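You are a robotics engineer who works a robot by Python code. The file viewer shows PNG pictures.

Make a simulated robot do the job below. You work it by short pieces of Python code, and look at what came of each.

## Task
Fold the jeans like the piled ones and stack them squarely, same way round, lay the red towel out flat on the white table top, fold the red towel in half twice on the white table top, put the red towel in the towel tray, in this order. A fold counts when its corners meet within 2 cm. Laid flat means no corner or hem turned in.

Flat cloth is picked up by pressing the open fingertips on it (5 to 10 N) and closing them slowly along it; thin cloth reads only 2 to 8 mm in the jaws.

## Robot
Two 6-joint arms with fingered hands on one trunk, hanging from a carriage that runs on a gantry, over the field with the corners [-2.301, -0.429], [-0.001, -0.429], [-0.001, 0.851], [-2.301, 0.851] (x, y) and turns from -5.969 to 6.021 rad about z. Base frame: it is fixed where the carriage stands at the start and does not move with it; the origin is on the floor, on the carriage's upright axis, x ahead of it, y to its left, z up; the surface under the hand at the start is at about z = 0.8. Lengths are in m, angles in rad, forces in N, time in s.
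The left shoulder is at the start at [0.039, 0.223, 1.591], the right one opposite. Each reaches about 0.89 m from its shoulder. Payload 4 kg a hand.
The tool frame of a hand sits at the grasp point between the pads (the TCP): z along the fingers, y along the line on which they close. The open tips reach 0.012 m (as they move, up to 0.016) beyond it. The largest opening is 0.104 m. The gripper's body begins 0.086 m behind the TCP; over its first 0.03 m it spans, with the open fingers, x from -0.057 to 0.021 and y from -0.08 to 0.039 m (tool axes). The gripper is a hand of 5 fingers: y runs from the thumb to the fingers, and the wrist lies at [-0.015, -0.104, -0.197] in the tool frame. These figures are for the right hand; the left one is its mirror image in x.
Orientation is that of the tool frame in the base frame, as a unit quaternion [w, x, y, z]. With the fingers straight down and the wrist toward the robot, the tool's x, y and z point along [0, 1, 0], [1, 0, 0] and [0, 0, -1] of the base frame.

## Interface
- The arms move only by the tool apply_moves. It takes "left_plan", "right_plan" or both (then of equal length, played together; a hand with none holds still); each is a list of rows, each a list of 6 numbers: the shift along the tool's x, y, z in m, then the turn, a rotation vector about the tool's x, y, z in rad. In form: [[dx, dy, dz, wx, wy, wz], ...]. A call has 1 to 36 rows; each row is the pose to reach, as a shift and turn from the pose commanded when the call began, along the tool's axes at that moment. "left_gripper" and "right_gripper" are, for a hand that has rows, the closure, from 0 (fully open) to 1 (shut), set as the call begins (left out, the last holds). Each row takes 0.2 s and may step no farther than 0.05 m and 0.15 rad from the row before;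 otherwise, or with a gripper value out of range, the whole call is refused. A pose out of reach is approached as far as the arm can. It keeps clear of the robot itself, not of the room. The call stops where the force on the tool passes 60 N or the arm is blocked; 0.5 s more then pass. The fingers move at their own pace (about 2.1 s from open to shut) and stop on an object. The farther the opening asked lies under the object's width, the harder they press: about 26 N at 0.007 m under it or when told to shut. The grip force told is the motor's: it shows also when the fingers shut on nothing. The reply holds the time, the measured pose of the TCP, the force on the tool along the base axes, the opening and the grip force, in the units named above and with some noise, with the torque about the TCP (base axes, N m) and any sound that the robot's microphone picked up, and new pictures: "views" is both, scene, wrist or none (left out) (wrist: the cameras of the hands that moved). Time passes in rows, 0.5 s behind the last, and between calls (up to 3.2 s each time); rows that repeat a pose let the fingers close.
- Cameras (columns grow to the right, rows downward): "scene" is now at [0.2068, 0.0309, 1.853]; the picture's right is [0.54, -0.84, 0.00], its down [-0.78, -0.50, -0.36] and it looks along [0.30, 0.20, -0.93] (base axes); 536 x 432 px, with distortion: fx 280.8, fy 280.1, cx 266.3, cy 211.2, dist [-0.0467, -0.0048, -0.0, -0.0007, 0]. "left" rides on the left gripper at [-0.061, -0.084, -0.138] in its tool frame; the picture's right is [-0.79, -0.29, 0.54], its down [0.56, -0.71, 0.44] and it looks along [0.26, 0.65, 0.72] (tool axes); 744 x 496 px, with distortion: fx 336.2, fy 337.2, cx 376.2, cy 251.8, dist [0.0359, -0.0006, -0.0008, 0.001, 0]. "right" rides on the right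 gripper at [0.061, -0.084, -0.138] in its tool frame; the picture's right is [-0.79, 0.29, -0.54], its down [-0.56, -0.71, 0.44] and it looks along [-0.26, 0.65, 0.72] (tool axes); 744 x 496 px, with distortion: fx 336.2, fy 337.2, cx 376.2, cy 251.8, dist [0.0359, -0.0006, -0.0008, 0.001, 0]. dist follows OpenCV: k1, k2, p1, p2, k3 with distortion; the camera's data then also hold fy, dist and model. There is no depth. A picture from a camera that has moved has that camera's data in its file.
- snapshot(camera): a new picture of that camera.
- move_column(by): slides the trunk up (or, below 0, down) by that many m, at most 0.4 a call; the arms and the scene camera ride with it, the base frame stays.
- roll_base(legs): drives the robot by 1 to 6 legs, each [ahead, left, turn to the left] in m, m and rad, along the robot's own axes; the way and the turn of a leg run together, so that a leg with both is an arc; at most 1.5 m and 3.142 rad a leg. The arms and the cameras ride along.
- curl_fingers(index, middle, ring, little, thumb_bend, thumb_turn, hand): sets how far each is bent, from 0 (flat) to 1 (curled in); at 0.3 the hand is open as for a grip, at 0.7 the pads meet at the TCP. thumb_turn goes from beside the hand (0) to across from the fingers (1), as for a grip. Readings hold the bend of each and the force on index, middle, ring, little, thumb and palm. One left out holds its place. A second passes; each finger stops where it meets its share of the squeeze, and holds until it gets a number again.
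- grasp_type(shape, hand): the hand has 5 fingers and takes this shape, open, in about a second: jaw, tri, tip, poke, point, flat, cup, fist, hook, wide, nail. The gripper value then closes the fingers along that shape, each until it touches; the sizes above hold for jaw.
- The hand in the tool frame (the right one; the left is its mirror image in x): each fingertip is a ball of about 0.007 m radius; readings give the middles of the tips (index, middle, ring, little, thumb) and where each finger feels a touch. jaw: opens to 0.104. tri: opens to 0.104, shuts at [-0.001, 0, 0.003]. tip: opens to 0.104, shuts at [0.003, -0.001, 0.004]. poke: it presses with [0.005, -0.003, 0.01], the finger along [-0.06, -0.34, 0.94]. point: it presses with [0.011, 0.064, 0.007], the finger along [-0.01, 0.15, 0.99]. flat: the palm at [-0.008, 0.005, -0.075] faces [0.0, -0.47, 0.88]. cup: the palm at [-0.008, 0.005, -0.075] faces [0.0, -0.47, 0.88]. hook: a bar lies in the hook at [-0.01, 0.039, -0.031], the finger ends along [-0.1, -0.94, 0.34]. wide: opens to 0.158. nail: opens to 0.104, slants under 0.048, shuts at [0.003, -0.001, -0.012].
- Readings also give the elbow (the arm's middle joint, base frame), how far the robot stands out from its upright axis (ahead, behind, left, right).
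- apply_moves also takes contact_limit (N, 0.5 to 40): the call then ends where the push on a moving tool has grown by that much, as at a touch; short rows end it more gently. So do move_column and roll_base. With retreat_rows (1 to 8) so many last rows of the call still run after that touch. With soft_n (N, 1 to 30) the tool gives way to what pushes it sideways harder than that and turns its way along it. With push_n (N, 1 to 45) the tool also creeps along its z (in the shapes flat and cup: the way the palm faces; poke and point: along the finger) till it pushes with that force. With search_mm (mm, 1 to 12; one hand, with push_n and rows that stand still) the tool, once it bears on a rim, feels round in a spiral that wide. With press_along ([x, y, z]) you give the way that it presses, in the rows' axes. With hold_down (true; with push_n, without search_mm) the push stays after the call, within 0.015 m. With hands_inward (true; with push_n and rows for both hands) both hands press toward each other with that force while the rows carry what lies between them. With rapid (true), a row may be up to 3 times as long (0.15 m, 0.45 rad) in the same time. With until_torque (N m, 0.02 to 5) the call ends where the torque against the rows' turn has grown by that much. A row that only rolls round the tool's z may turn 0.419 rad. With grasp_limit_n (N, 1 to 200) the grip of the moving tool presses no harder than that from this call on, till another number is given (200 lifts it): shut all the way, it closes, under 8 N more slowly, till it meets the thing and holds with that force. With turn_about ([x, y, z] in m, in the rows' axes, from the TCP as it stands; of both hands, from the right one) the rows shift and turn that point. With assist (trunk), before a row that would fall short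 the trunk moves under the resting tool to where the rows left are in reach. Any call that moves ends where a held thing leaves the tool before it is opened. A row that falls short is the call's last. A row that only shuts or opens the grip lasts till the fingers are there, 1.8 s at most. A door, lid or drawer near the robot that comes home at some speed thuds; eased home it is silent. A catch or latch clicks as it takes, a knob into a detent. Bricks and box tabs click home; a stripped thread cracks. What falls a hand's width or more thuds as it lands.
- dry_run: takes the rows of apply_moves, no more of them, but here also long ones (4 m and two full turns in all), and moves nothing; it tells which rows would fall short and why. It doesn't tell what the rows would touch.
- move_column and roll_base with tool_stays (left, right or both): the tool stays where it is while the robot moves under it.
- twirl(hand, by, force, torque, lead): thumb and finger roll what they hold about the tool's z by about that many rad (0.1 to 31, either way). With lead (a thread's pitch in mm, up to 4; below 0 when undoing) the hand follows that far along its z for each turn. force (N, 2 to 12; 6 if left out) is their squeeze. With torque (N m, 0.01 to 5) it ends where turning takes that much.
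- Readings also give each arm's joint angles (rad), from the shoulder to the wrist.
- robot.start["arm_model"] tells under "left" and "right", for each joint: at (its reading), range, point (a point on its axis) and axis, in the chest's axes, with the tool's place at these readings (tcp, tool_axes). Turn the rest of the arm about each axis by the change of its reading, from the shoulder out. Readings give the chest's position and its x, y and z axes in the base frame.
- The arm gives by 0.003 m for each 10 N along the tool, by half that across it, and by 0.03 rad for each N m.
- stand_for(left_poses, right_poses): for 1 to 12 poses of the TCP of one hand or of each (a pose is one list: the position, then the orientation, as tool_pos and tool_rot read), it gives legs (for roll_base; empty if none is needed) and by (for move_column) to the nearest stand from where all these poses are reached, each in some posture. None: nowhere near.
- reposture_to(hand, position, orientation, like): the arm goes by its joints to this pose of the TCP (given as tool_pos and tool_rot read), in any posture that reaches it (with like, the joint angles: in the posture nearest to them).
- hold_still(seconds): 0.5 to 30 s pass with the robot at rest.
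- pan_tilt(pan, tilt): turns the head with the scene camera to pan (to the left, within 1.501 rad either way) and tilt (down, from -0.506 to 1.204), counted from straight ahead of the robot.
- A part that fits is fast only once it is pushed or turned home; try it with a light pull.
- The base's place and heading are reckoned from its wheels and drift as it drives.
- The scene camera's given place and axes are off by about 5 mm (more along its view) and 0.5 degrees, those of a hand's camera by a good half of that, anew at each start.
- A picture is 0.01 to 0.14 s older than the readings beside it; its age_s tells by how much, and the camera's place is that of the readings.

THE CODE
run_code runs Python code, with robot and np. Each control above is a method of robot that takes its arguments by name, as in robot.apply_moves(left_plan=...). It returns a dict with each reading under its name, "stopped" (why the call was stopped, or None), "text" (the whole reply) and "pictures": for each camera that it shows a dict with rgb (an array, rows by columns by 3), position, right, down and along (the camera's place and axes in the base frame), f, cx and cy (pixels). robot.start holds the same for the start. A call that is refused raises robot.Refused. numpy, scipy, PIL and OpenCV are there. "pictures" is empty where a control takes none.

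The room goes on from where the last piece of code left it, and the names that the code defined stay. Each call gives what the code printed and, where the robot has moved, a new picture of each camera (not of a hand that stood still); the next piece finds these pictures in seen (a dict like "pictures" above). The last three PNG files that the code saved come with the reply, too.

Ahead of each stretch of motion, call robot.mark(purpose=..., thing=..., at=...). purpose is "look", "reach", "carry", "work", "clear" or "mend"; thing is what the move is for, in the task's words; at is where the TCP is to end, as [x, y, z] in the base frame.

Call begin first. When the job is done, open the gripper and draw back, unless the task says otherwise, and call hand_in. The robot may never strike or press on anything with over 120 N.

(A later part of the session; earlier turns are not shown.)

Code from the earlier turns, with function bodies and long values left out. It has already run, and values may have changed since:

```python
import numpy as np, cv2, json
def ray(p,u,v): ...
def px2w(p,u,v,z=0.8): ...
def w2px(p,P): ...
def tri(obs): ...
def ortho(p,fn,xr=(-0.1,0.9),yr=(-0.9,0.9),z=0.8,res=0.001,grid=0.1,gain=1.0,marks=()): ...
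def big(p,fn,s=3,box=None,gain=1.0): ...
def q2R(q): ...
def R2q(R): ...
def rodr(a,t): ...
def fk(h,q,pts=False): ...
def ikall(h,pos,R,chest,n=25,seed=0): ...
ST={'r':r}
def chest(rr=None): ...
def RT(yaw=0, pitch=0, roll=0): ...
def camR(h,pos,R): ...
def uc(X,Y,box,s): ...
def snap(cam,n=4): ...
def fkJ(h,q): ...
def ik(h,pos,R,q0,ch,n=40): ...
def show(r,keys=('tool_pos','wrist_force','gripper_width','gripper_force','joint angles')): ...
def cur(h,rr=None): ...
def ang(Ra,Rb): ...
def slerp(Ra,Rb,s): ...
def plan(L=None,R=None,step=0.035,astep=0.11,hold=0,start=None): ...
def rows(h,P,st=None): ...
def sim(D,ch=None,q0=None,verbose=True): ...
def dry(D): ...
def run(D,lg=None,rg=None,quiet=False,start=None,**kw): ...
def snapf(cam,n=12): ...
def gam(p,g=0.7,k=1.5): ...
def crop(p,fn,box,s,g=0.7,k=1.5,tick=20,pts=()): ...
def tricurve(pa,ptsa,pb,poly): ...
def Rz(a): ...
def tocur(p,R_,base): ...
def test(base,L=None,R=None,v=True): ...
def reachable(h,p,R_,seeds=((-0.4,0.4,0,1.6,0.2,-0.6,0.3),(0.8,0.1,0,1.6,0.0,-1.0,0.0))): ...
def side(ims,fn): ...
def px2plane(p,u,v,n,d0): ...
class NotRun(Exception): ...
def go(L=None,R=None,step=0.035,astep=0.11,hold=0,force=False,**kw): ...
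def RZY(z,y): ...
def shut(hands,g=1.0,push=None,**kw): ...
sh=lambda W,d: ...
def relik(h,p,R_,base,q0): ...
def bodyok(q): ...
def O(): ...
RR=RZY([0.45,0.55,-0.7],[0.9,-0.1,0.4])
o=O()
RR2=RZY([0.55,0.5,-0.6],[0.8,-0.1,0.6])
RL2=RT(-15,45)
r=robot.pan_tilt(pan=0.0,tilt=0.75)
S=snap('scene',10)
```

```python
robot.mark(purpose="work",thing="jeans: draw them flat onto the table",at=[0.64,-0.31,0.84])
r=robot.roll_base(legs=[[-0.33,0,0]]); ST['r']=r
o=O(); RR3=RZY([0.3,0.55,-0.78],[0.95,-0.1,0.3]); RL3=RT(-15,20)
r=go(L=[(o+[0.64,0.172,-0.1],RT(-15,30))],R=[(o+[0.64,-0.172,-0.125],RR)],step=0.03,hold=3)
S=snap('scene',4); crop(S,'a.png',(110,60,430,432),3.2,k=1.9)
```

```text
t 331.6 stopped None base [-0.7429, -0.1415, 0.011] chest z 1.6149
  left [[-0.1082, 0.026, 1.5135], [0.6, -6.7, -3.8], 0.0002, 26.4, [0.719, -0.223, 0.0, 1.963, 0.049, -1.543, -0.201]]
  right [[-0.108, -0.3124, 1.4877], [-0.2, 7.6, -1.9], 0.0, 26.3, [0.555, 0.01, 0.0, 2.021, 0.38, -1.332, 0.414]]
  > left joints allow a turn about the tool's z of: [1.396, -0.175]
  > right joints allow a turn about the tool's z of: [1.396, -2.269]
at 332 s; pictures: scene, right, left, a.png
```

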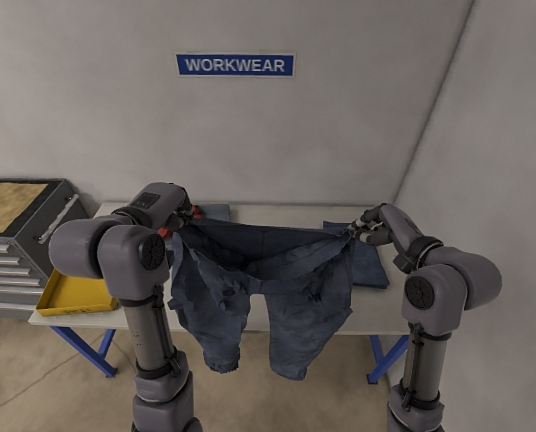

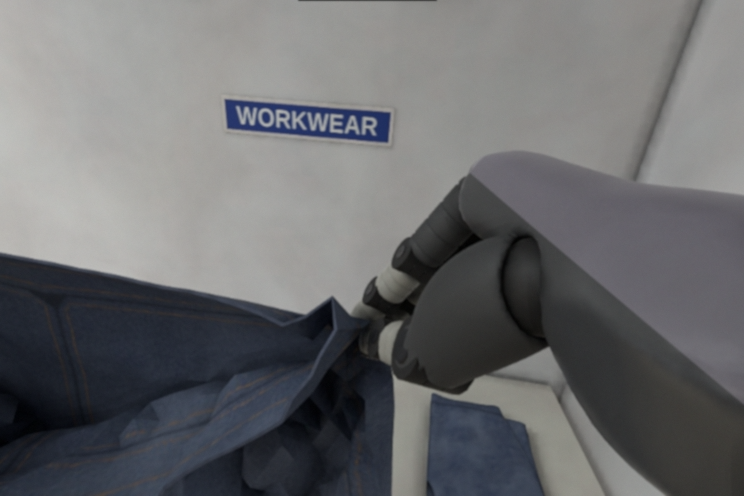

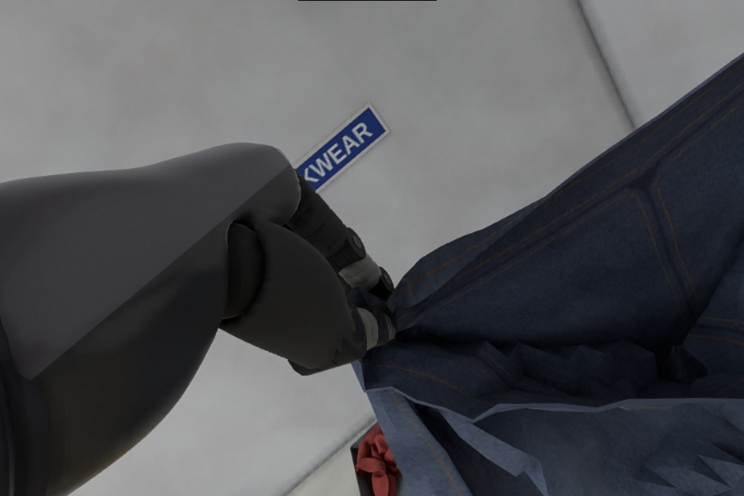

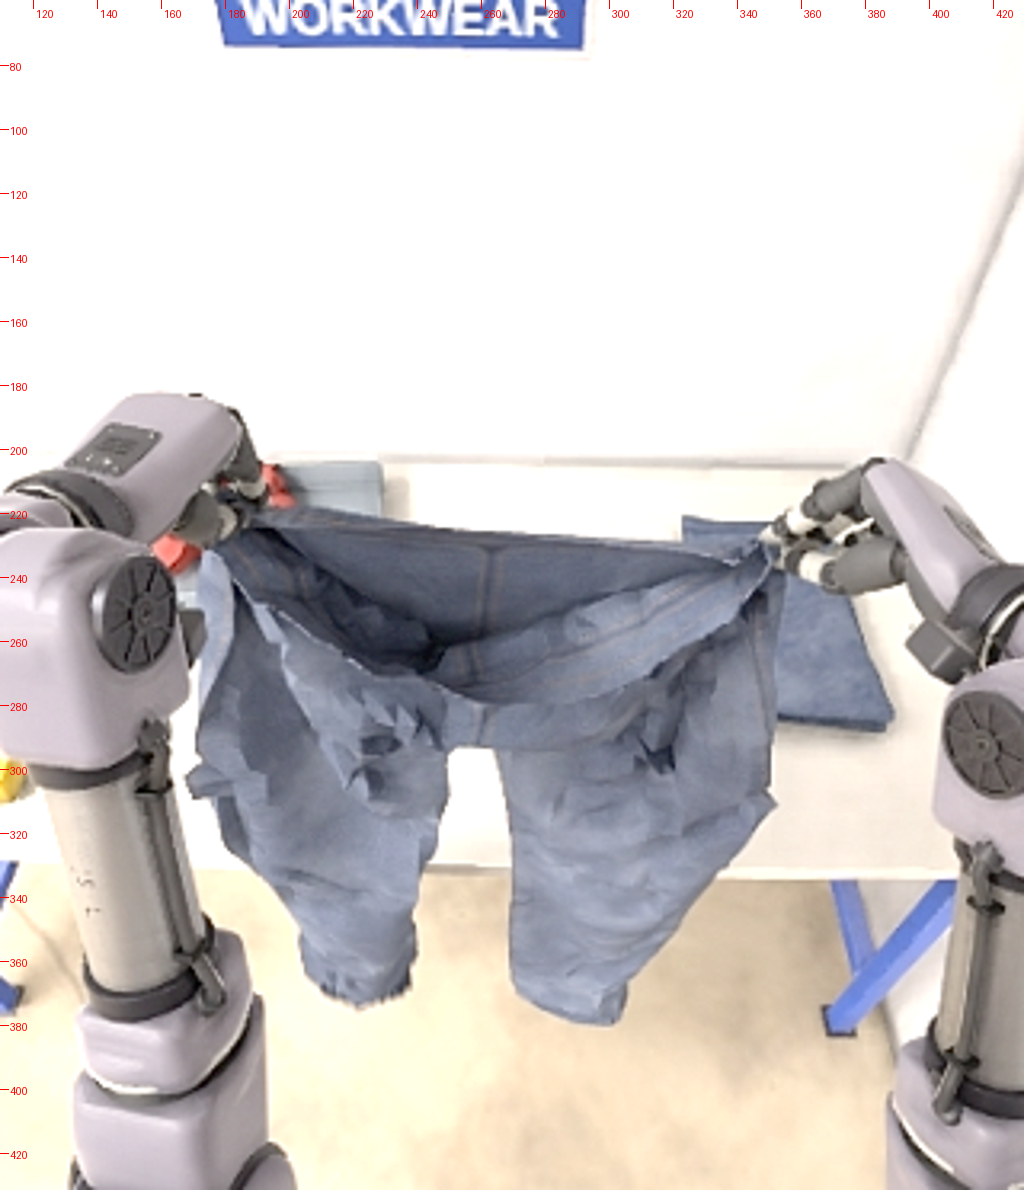

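```python
def sym(o,x,w,z,RL,RR_,dz=-0.02,yc=0): return dict(L=[(o+[x,yc+w,z],RL)],R=[(o+[x,yc-w,z+dz],RR_)])
o=O()
RRf=RZY([0.3,0.45,-0.84],[0.95,-0.05,0.3]); RLf=RT(-22,20)
print(test((0,-0.14,0,1.45),L=[([0.56,0.025,0.95],RLf),([0.64,0.025,0.85],RLf)],R=[([0.56,-0.305,0.93],RRf),([0.62,-0.305,0.83],RRf)]))
r=go(**sym(o,0.58,0.166,-0.45,RLf,RRf),step=0.03,quiet=True)
r=robot.roll_base(legs=[[0.42,-0.003,0]]); ST['r']=r
r=robot.move_column(by=-0.165); ST['r']=r
b=r['robot x, y, heading']
r=robot.roll_base(legs=[[-0.02-b[0],-0.14-b[1],-b[2]]]); show(r)
r=robot.pan_tilt(pan=0.0,tilt=1.2); ST['r']=r
S=snap('scene',4); ortho(S,'a.png',xr=(-0.1,0.75),yr=(-0.55,0.3),z=0.82,res=0.0008,gain=2.0)
```

```text
sim left n 11 maxdq 0.36 end [ 0.43 -0.05  0.    0.87  0.69 -0.44 -0.88] min|q5| 0.44 bad []
 sim right n 11 maxdq 0.38 end [ 0.41  0.02  0.    0.8   1.13 -0.39 -0.74] min|q5| 0.39 bad []
   every row is in reach
True
t 346.2 stopped None base [-0.0171, -0.1428, -0.001] chest z 1.4508
  left [[0.5664, 0.0238, 1.0034], [-4.1, 0.0, -3.5], 0.0002, 26.1, [0.169, -0.119, 0.0, 1.693, 0.288, -0.951, -0.482]]
  right [[0.5646, -0.3203, 0.9821], [0.6, -0.6, -0.1], 0.0, 25.3, [0.119, -0.019, 0.0, 1.634, 0.45, -0.771, -0.003]]
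at 348 s; pictures: scene, right, left, a.png
```

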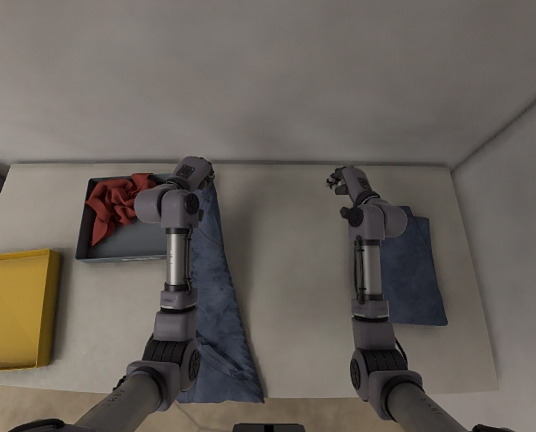

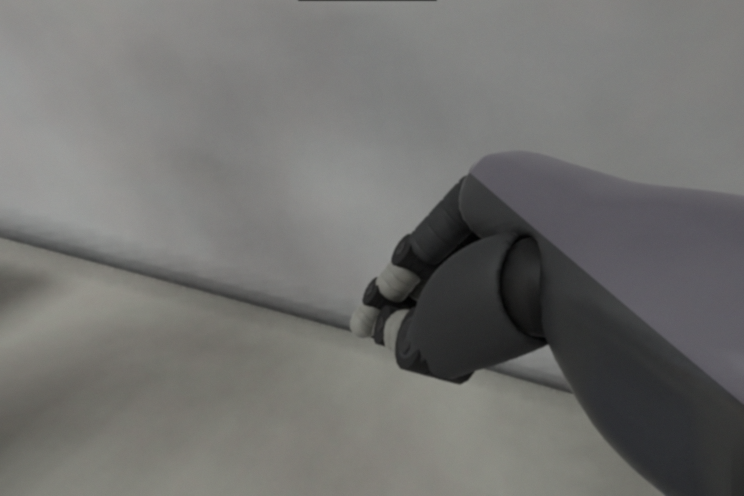

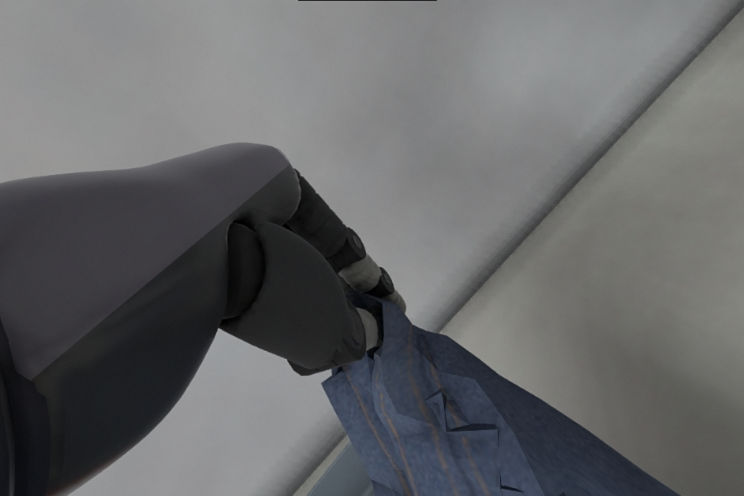

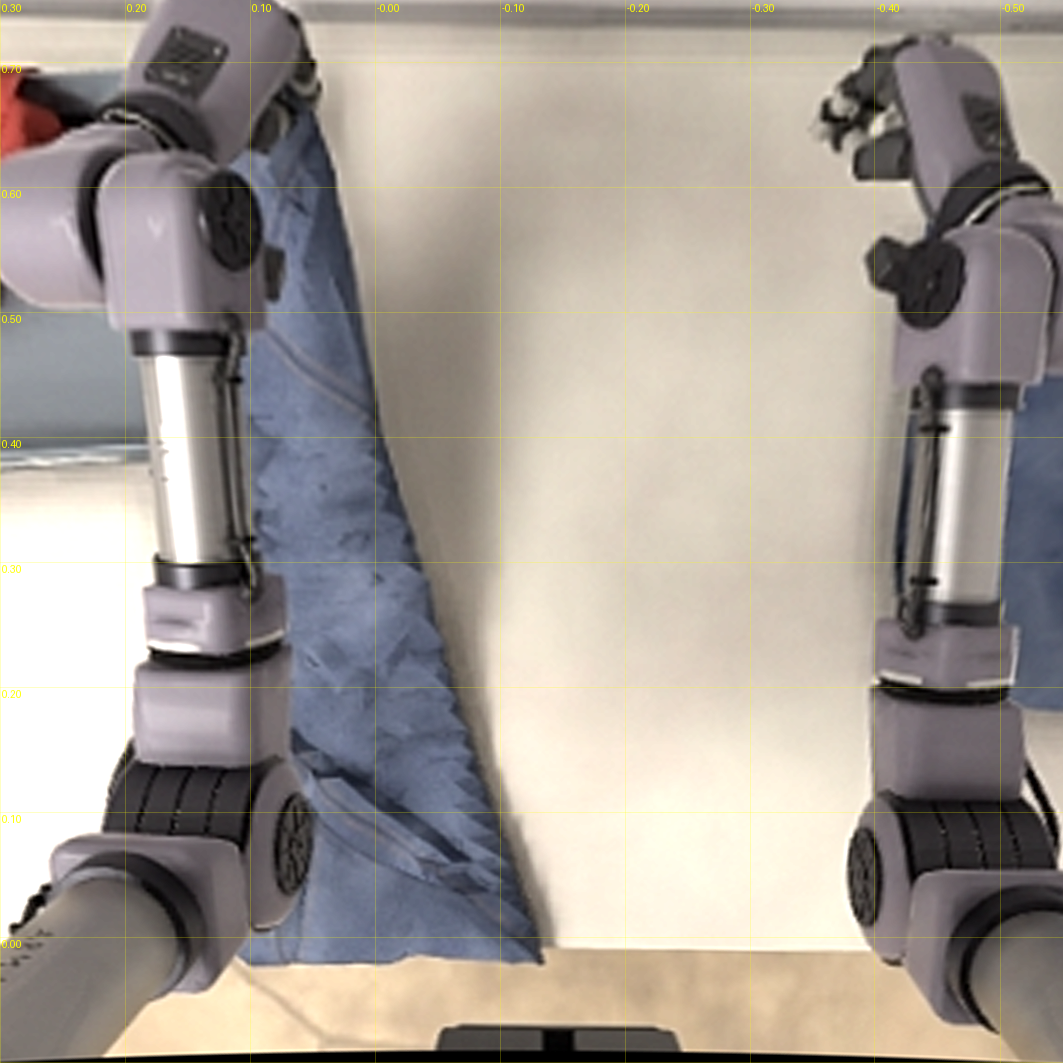

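```python
CMD={}
def setcmd(h,p,R_):
    cp,cR=chest(); CMD[h]=(cR.T@(np.array(p)-cp),cR.T@R_)
def cmd(h):
    pm,Rm=cur(h)
    if h in CMD:
        cp,cR=chest(); p=cp+cR@CMD[h][0]; R_=cR@CMD[h][1]
        if np.linalg.norm(p-pm)<0.012 and ang(R_,Rm)<0.08: return p,R_
    return pm,Rm
def go(L=None,R=None,step=0.035,astep=0.11,hold=0,force=False,**kw):
    st={h:cmd(h) for h,w in(('left',L),('right',R)) if w is not None}
    D=plan(L,R,step,astep,hold,start=st); ok,_=sim(D,verbose=False); d=dry(D)
    if not force and not d.startswith('every row is in reach'):
        sim(D); raise NotRun(d.split('\n')[0][:500])
    if not ok: sim(D)
    r=run(D,start=st,**kw)
    for h in D:
        if r['stopped'] or 'out of reach' in r['text'] or kw.get('push_n'): CMD.pop(h,None)
        else: setcmd(h,*D[h][-1])
    if 'out of reach' in r['text']: print([l for l in r['text'].split('\n') if 'out of reach' in l])
    return r
robot.mark(purpose="mend",thing="loose waist corner of the jeans",at=[0.33,-0.16,1.0])
r=robot.roll_base(legs=[[-0.08,0.1,0]],tool_stays='left'); show(r)
pos=[0.30,-0.17,1.02]; Rr=RT(62,5)
print(w2px(camR('right',pos,Rr),[[0.23,0.12,0.9],[0.1,0,0.85],[0.5,0.05,0.98]]).round())
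r=go(R=[([0.42,-0.2,1.03],RT(45,10)),(pos,Rr)],rg=0.0)
```

```text
t 349.1 stopped None base [-0.0426, -0.1148, -0.003] chest z 1.4497
  left [[0.5661, 0.0228, 1.0033], [-4.0, 0.9, -2.8], 0.0002, 25.2, [0.23, -0.183, 0.0, 1.604, 0.225, -0.927, -0.483]]
  right [[0.544, -0.2933, 0.9833], [-0.3, -0.5, -0.3], 0.0, 25.7, [0.119, -0.019, 0.0, 1.634, 0.45, -0.771, -0.005]]
  > cut short: leg 1
[[211.  93.]
 [-18. 167.]
 [459. 174.]]
 sim right n 12 maxdq 0.13 end [-0.18 -0.4   0.    2.24  0.11 -1.78 -1.25] min|q5| 0.85 bad [(9, 0.027), (10, 0.061), (11, 0.099)]
Traceback (most recent call last):
  File "code79", line 27, in <module>
    r=go(R=[([0.42,-0.2,1.03],RT(45,10)),(pos,Rr)],rg=0.0)
  File "code79", line 15, in go
    sim(D); raise NotRun(d.split('\n')[0][:500])
            ^^^^^^^^^^^^^^^^^^^^^^^^^^^^^^^^^^^^
NotRun: right hand would fall short: row 7, 8, 9, 10, 11, 12 (row 7: the arm would meet the robot's body; short by 0.021 m and 0.105 rad; another posture of the arm reaches the last pose; with assist the robot looks for a place from which the rows are in reach)
at 349 s; pictures: scene, right
```

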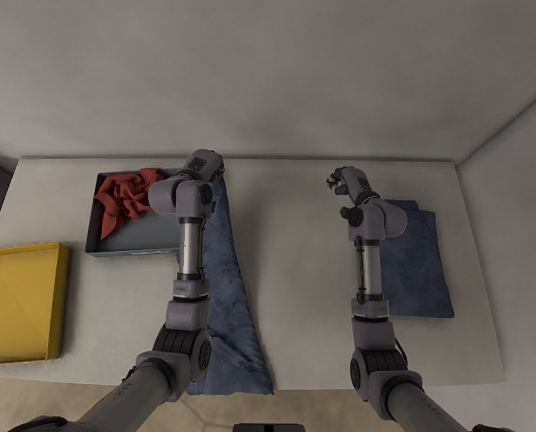

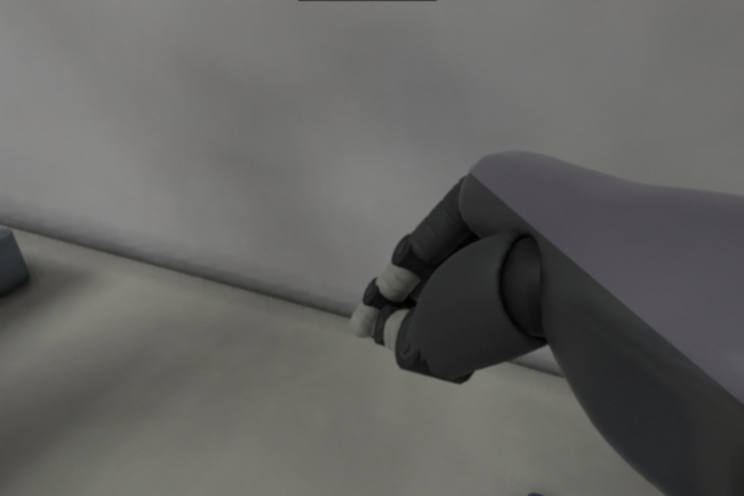

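```python
def drive(x,y,hd,**kw):
    b=ST['r']['robot x, y, heading']; th=hd-b[2]; D=np.array([x-b[0],y-b[1],0])
    v=Rz(-b[2]-th/2)@D/(np.sinc(th/2/np.pi))
    r=robot.roll_base(legs=[[float(v[0]),float(v[1]),float(th)]],**kw); ST['r']=r
    if r['stopped'] or 'cut short' in r['text']: show(r)
    return r
r=drive(-0.13,0.42,-0.61); show(r)
S=snap('scene',5); HR=snap('right',4); ortho(S,'a.png',xr=(-0.1,0.6),yr=(-0.25,0.45),z=0.86,res=0.0007,gain=2.0)
```

```text
t 354.2 stopped None base [-0.1257, 0.4272, -0.61] chest z 1.4496
  left [[0.4512, 0.1903, 1.0041], [-0.6, -0.7, -1.1], 0.0002, 25.6, [0.23, -0.183, 0.0, 1.604, 0.223, -0.927, -0.482]]
  right [[0.2514, -0.0572, 0.9825], [0.1, -0.1, 0.5], 0.0, 26.5, [0.119, -0.019, 0.0, 1.634, 0.45, -0.771, -0.005]]
at 354 s; pictures: scene, right, left, a.png
```

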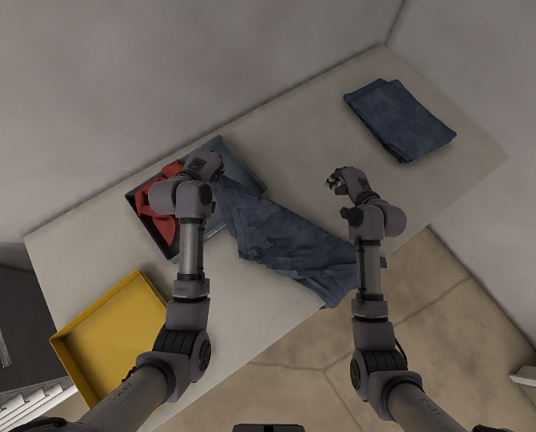

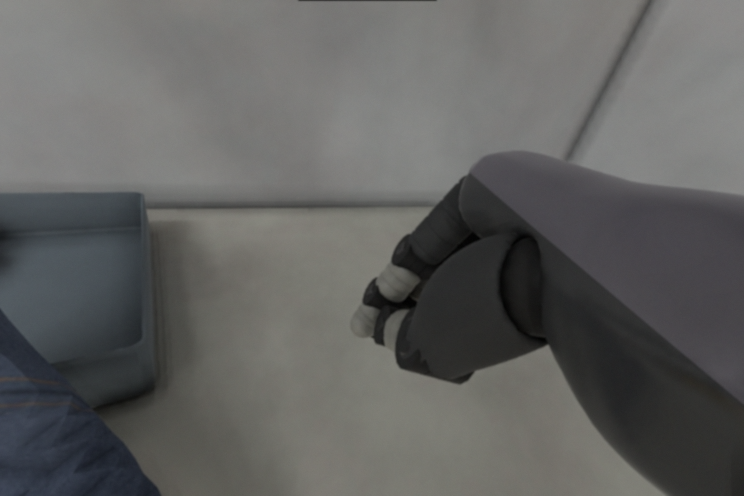

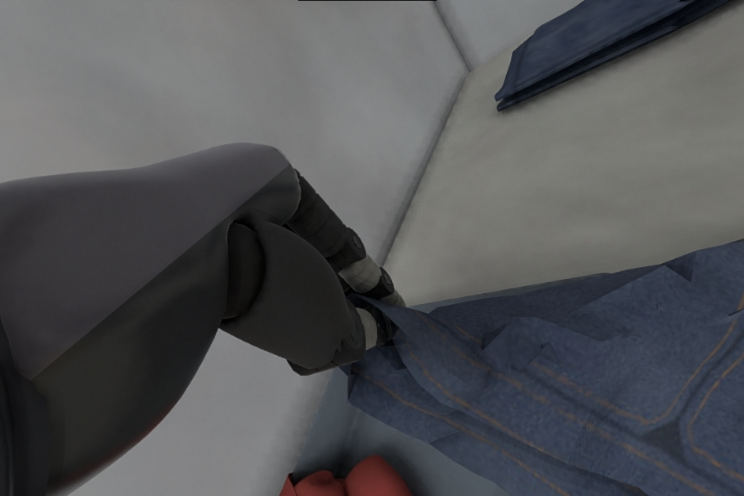

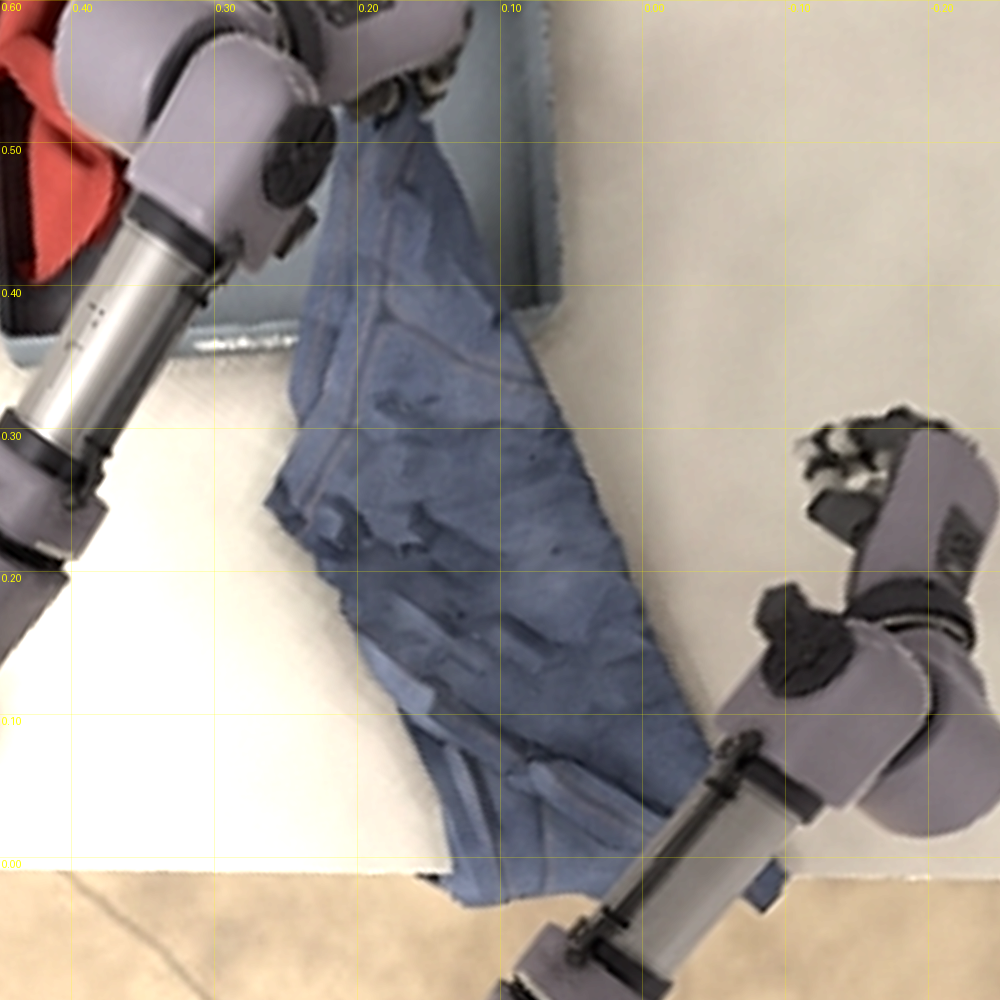

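```python
robot.mark(purpose="mend",thing="jeans: set the held waist corner down",at=[0.52,-0.01,0.84])
r=drive(-0.03,0.19,-0.55)
pl,Rl=cur('left'); print(pl)
r=go(L=[([0.52,-0.01,0.845],RT(-52,12))],step=0.025,hold=2)
S=snap('scene',5); ortho(S,'a.png',xr=(-0.1,0.65),yr=(-0.3,0.4),z=0.83,res=0.0007,gain=2.0)
```

```text
[ 0.554 -0.011  1.002]
t 359.1 stopped None base [-0.032, 0.1858, -0.556] chest z 1.45
  left [[0.5276, -0.0105, 0.8765], [0.3, -1.0, -0.8], 0.0002, 25.8, [0.215, -0.195, 0.0, 1.255, 0.194, -0.654, -0.511]]
  right [[0.3731, -0.271, 0.9831], [-0.6, 0.0, 0.4], 0.0, 26.1, [0.119, -0.019, 0.0, 1.634, 0.45, -0.771, -0.005]]
  > left hand out of reach, approached as far as the arm can: row 6 (row 6: the arm would meet the robot's body; short by 0.009 m and 0.0 rad)
  > left joints allow a turn about the tool's z of: [1.571, 0.0]
["left hand out of reach, approached as far as the arm can: row 6 (row 6: the arm would meet the robot's body; short by 0.009 m and 0.0 rad)"]
at 359 s; pictures: scene, right, left, a.png
```

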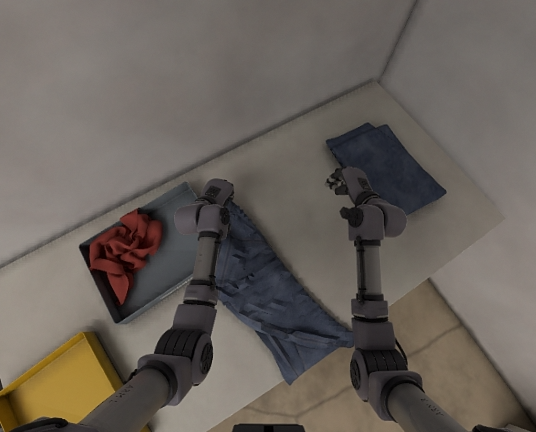

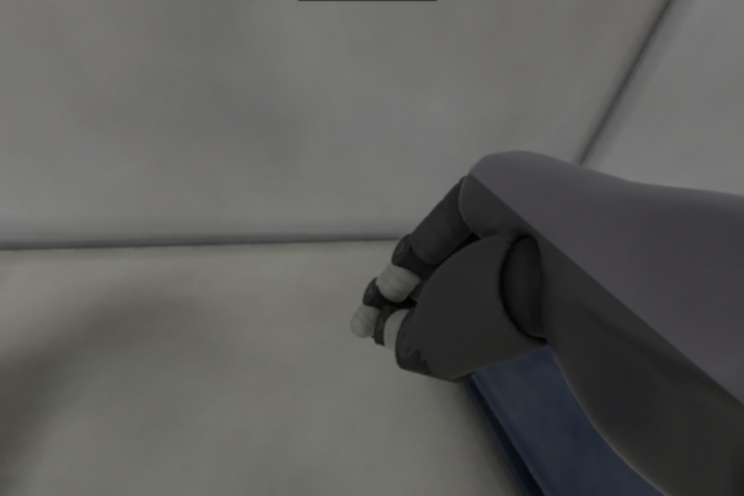

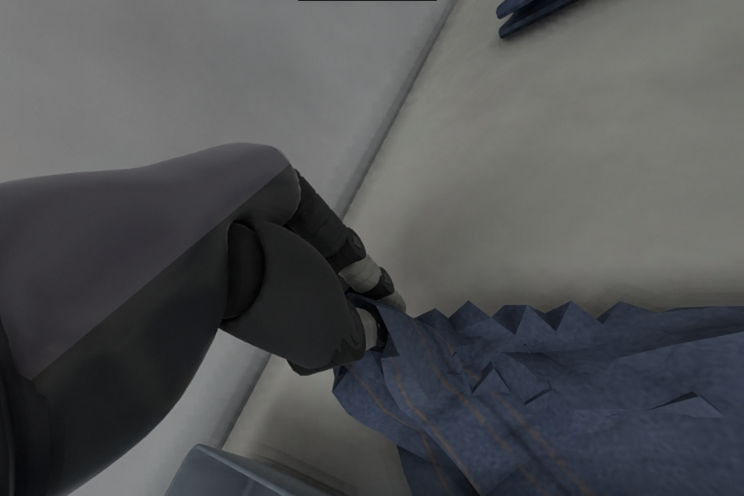

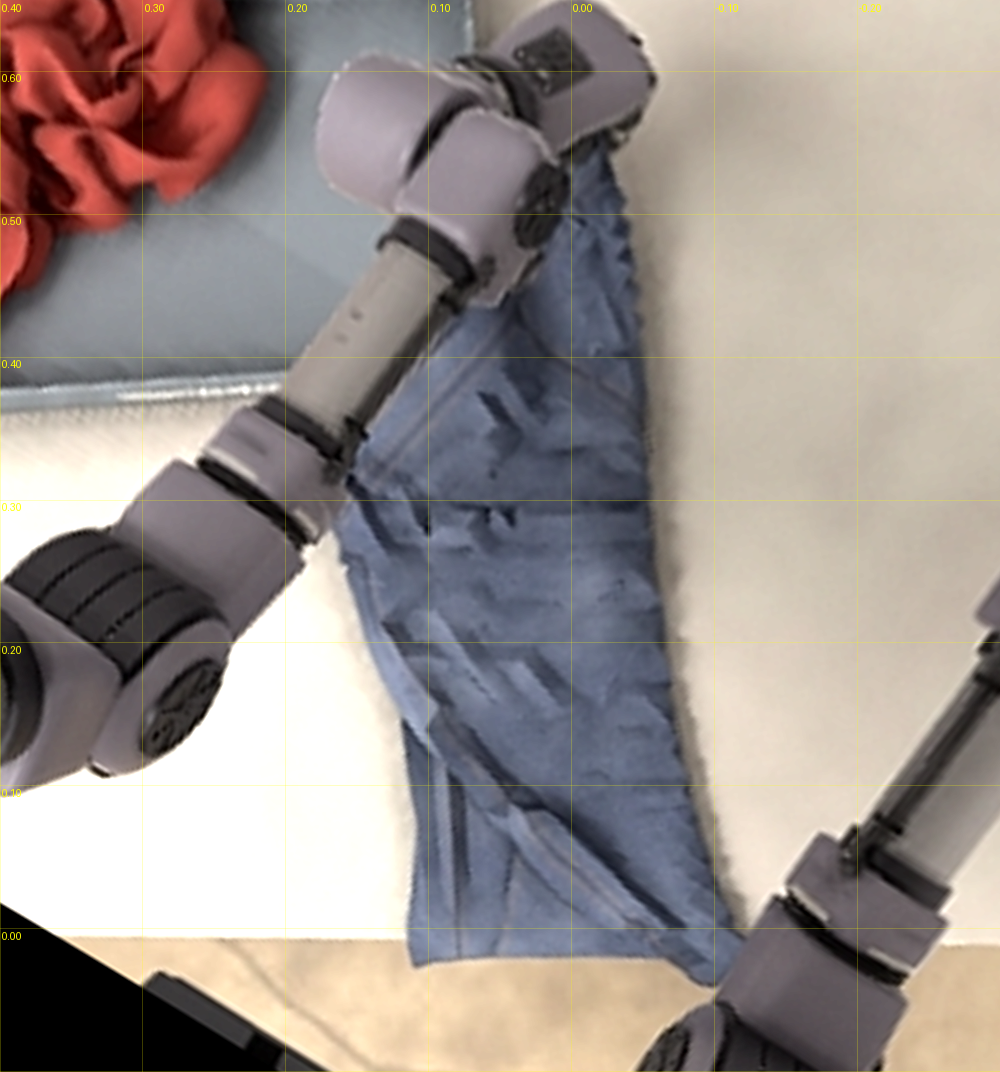

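```python
def release(hands,g=0.4,n=None):
    n=n or int(np.ceil((1-g)*2.1/0.2*0.6))
    a={}
    for h in hands: a[h+'_plan']=[[0.]*6]*n; a[h+'_gripper']=g
    r=robot.apply_moves(**a); ST['r']=r; return r
robot.mark(purpose="clear",thing="waist corner of the jeans",at=[0.36,0.27,0.98])
r=release(['left'],0.4)
r=go(L=[([0.53,0.03,0.96],RT(-55,10)),([0.45,0.18,0.99],RT(-58,5)),([0.36,0.29,0.98],RT(-62,3))],R=[cur('right')]*3,rg=0.2,step=0.03)
S=snap('scene',5); HL=snap('left',5); ortho(S,'a.png',xr=(-0.1,0.65),yr=(-0.3,0.4),z=0.83,res=0.0007,gain=2.0); crop(HL,'b.png',(330,100,744,496),3,k=1.8)
```

```text
t 365.0 stopped None base [-0.032, 0.1858, -0.556] chest z 1.45
  left [[0.3565, 0.2902, 0.9782], [0.2, 0.9, 1.0], 0.0613, 0.0, [-0.723, 0.574, 0.0, 2.349, 0.536, -0.846, -0.176]]
  right [[0.3726, -0.2693, 0.9825], [-0.5, 0.8, -0.2], 0.0831, 0.1, [0.115, -0.019, 0.0, 1.637, 0.45, -0.771, -0.003]]
  > left joints allow a turn about the tool's z of: [1.571, -1.047]
  > right joints allow a turn about the tool's z of: [0.524, -2.793]
at 365 s; pictures: scene, right, left, a.png, b.png
```

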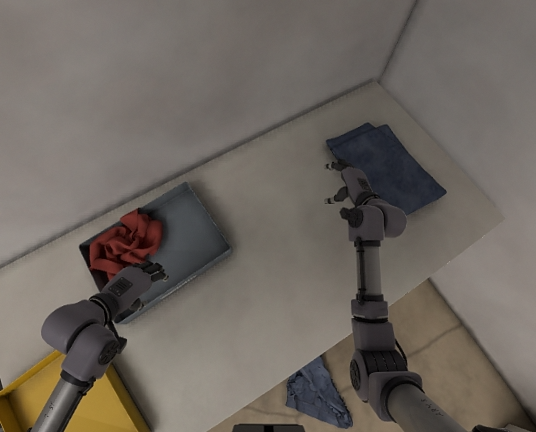

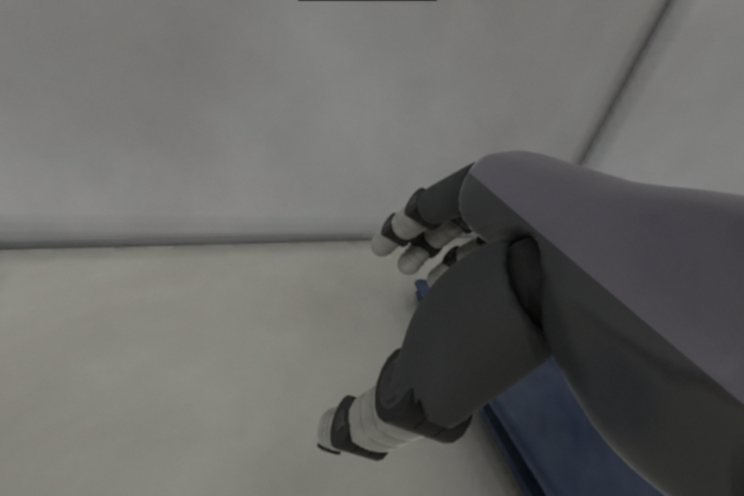

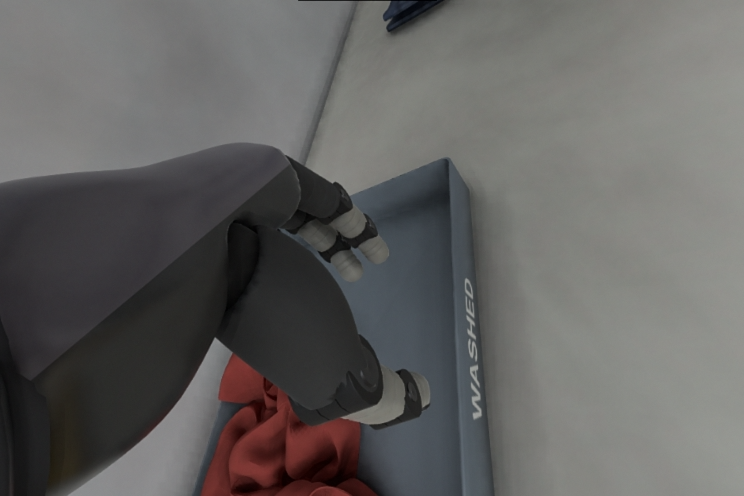

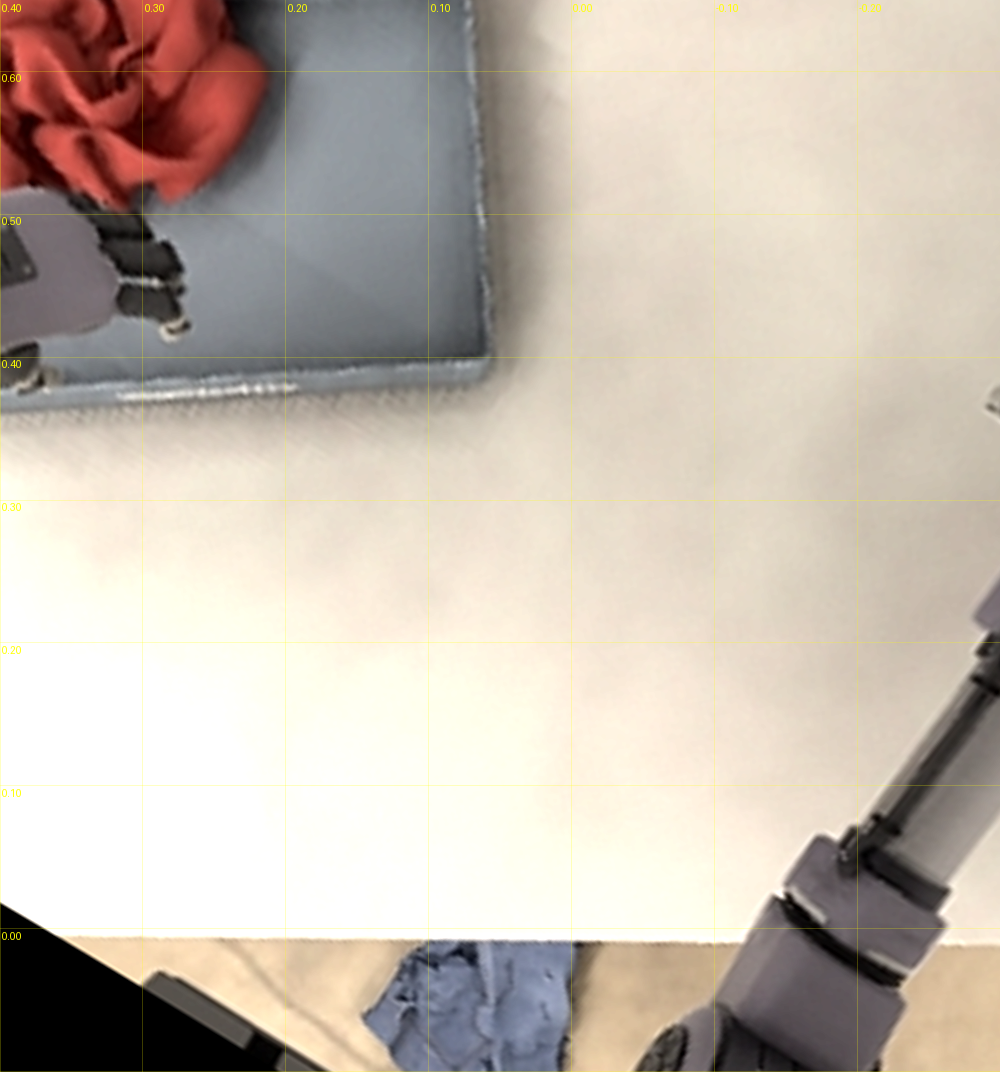

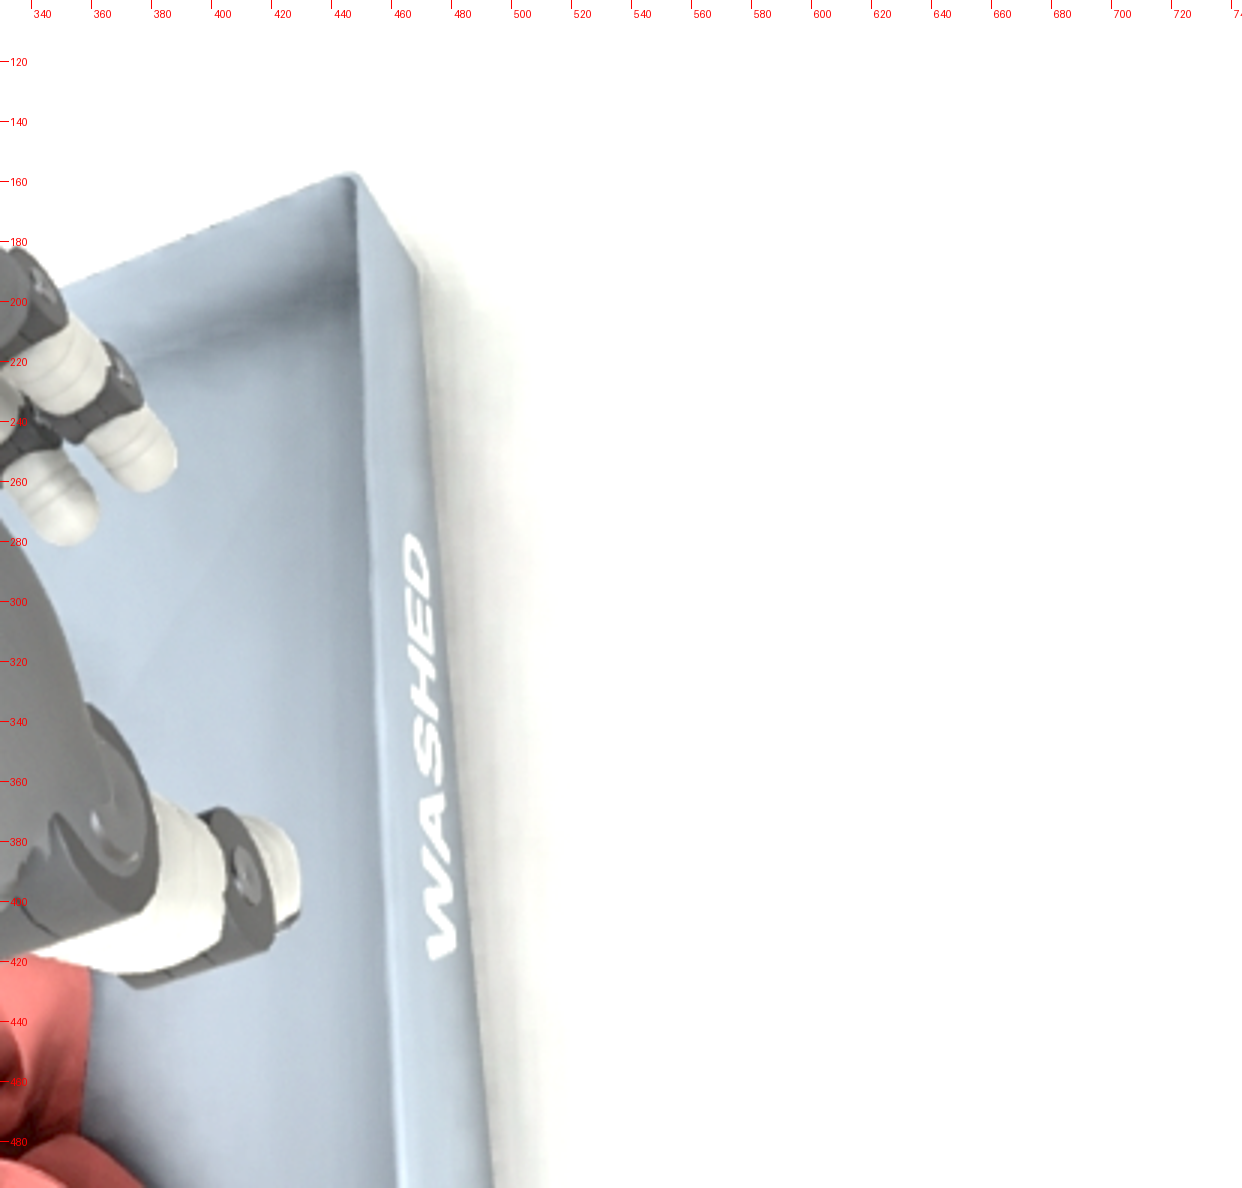

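```python
robot.mark(purpose="mend",thing="jeans on the floor",at=[-0.15,-0.1,0.1])
r=drive(-0.62,0.02,0.0); show(r)
S=snap('scene',8); ortho(S,'a.png',xr=(-0.6,0.3),yr=(-0.55,0.35),z=0.03,res=0.001,gain=1.8)
```

```text
t 368.7 stopped None base [-0.6127, 0.0243, -0.005] chest z 1.4492
  left [[-0.3374, 0.3122, 0.9786], [0.1, 0.6, 0.0], 0.0613, 0.1, [-0.721, 0.576, 0.0, 2.347, 0.538, -0.845, -0.176]]
  right [[-0.0327, -0.1565, 0.9819], [0.8, 0.2, -0.3], 0.0831, 0.1, [0.113, -0.019, 0.0, 1.637, 0.45, -0.771, -0.005]]
at 369 s; pictures: scene, right, left, a.png
```

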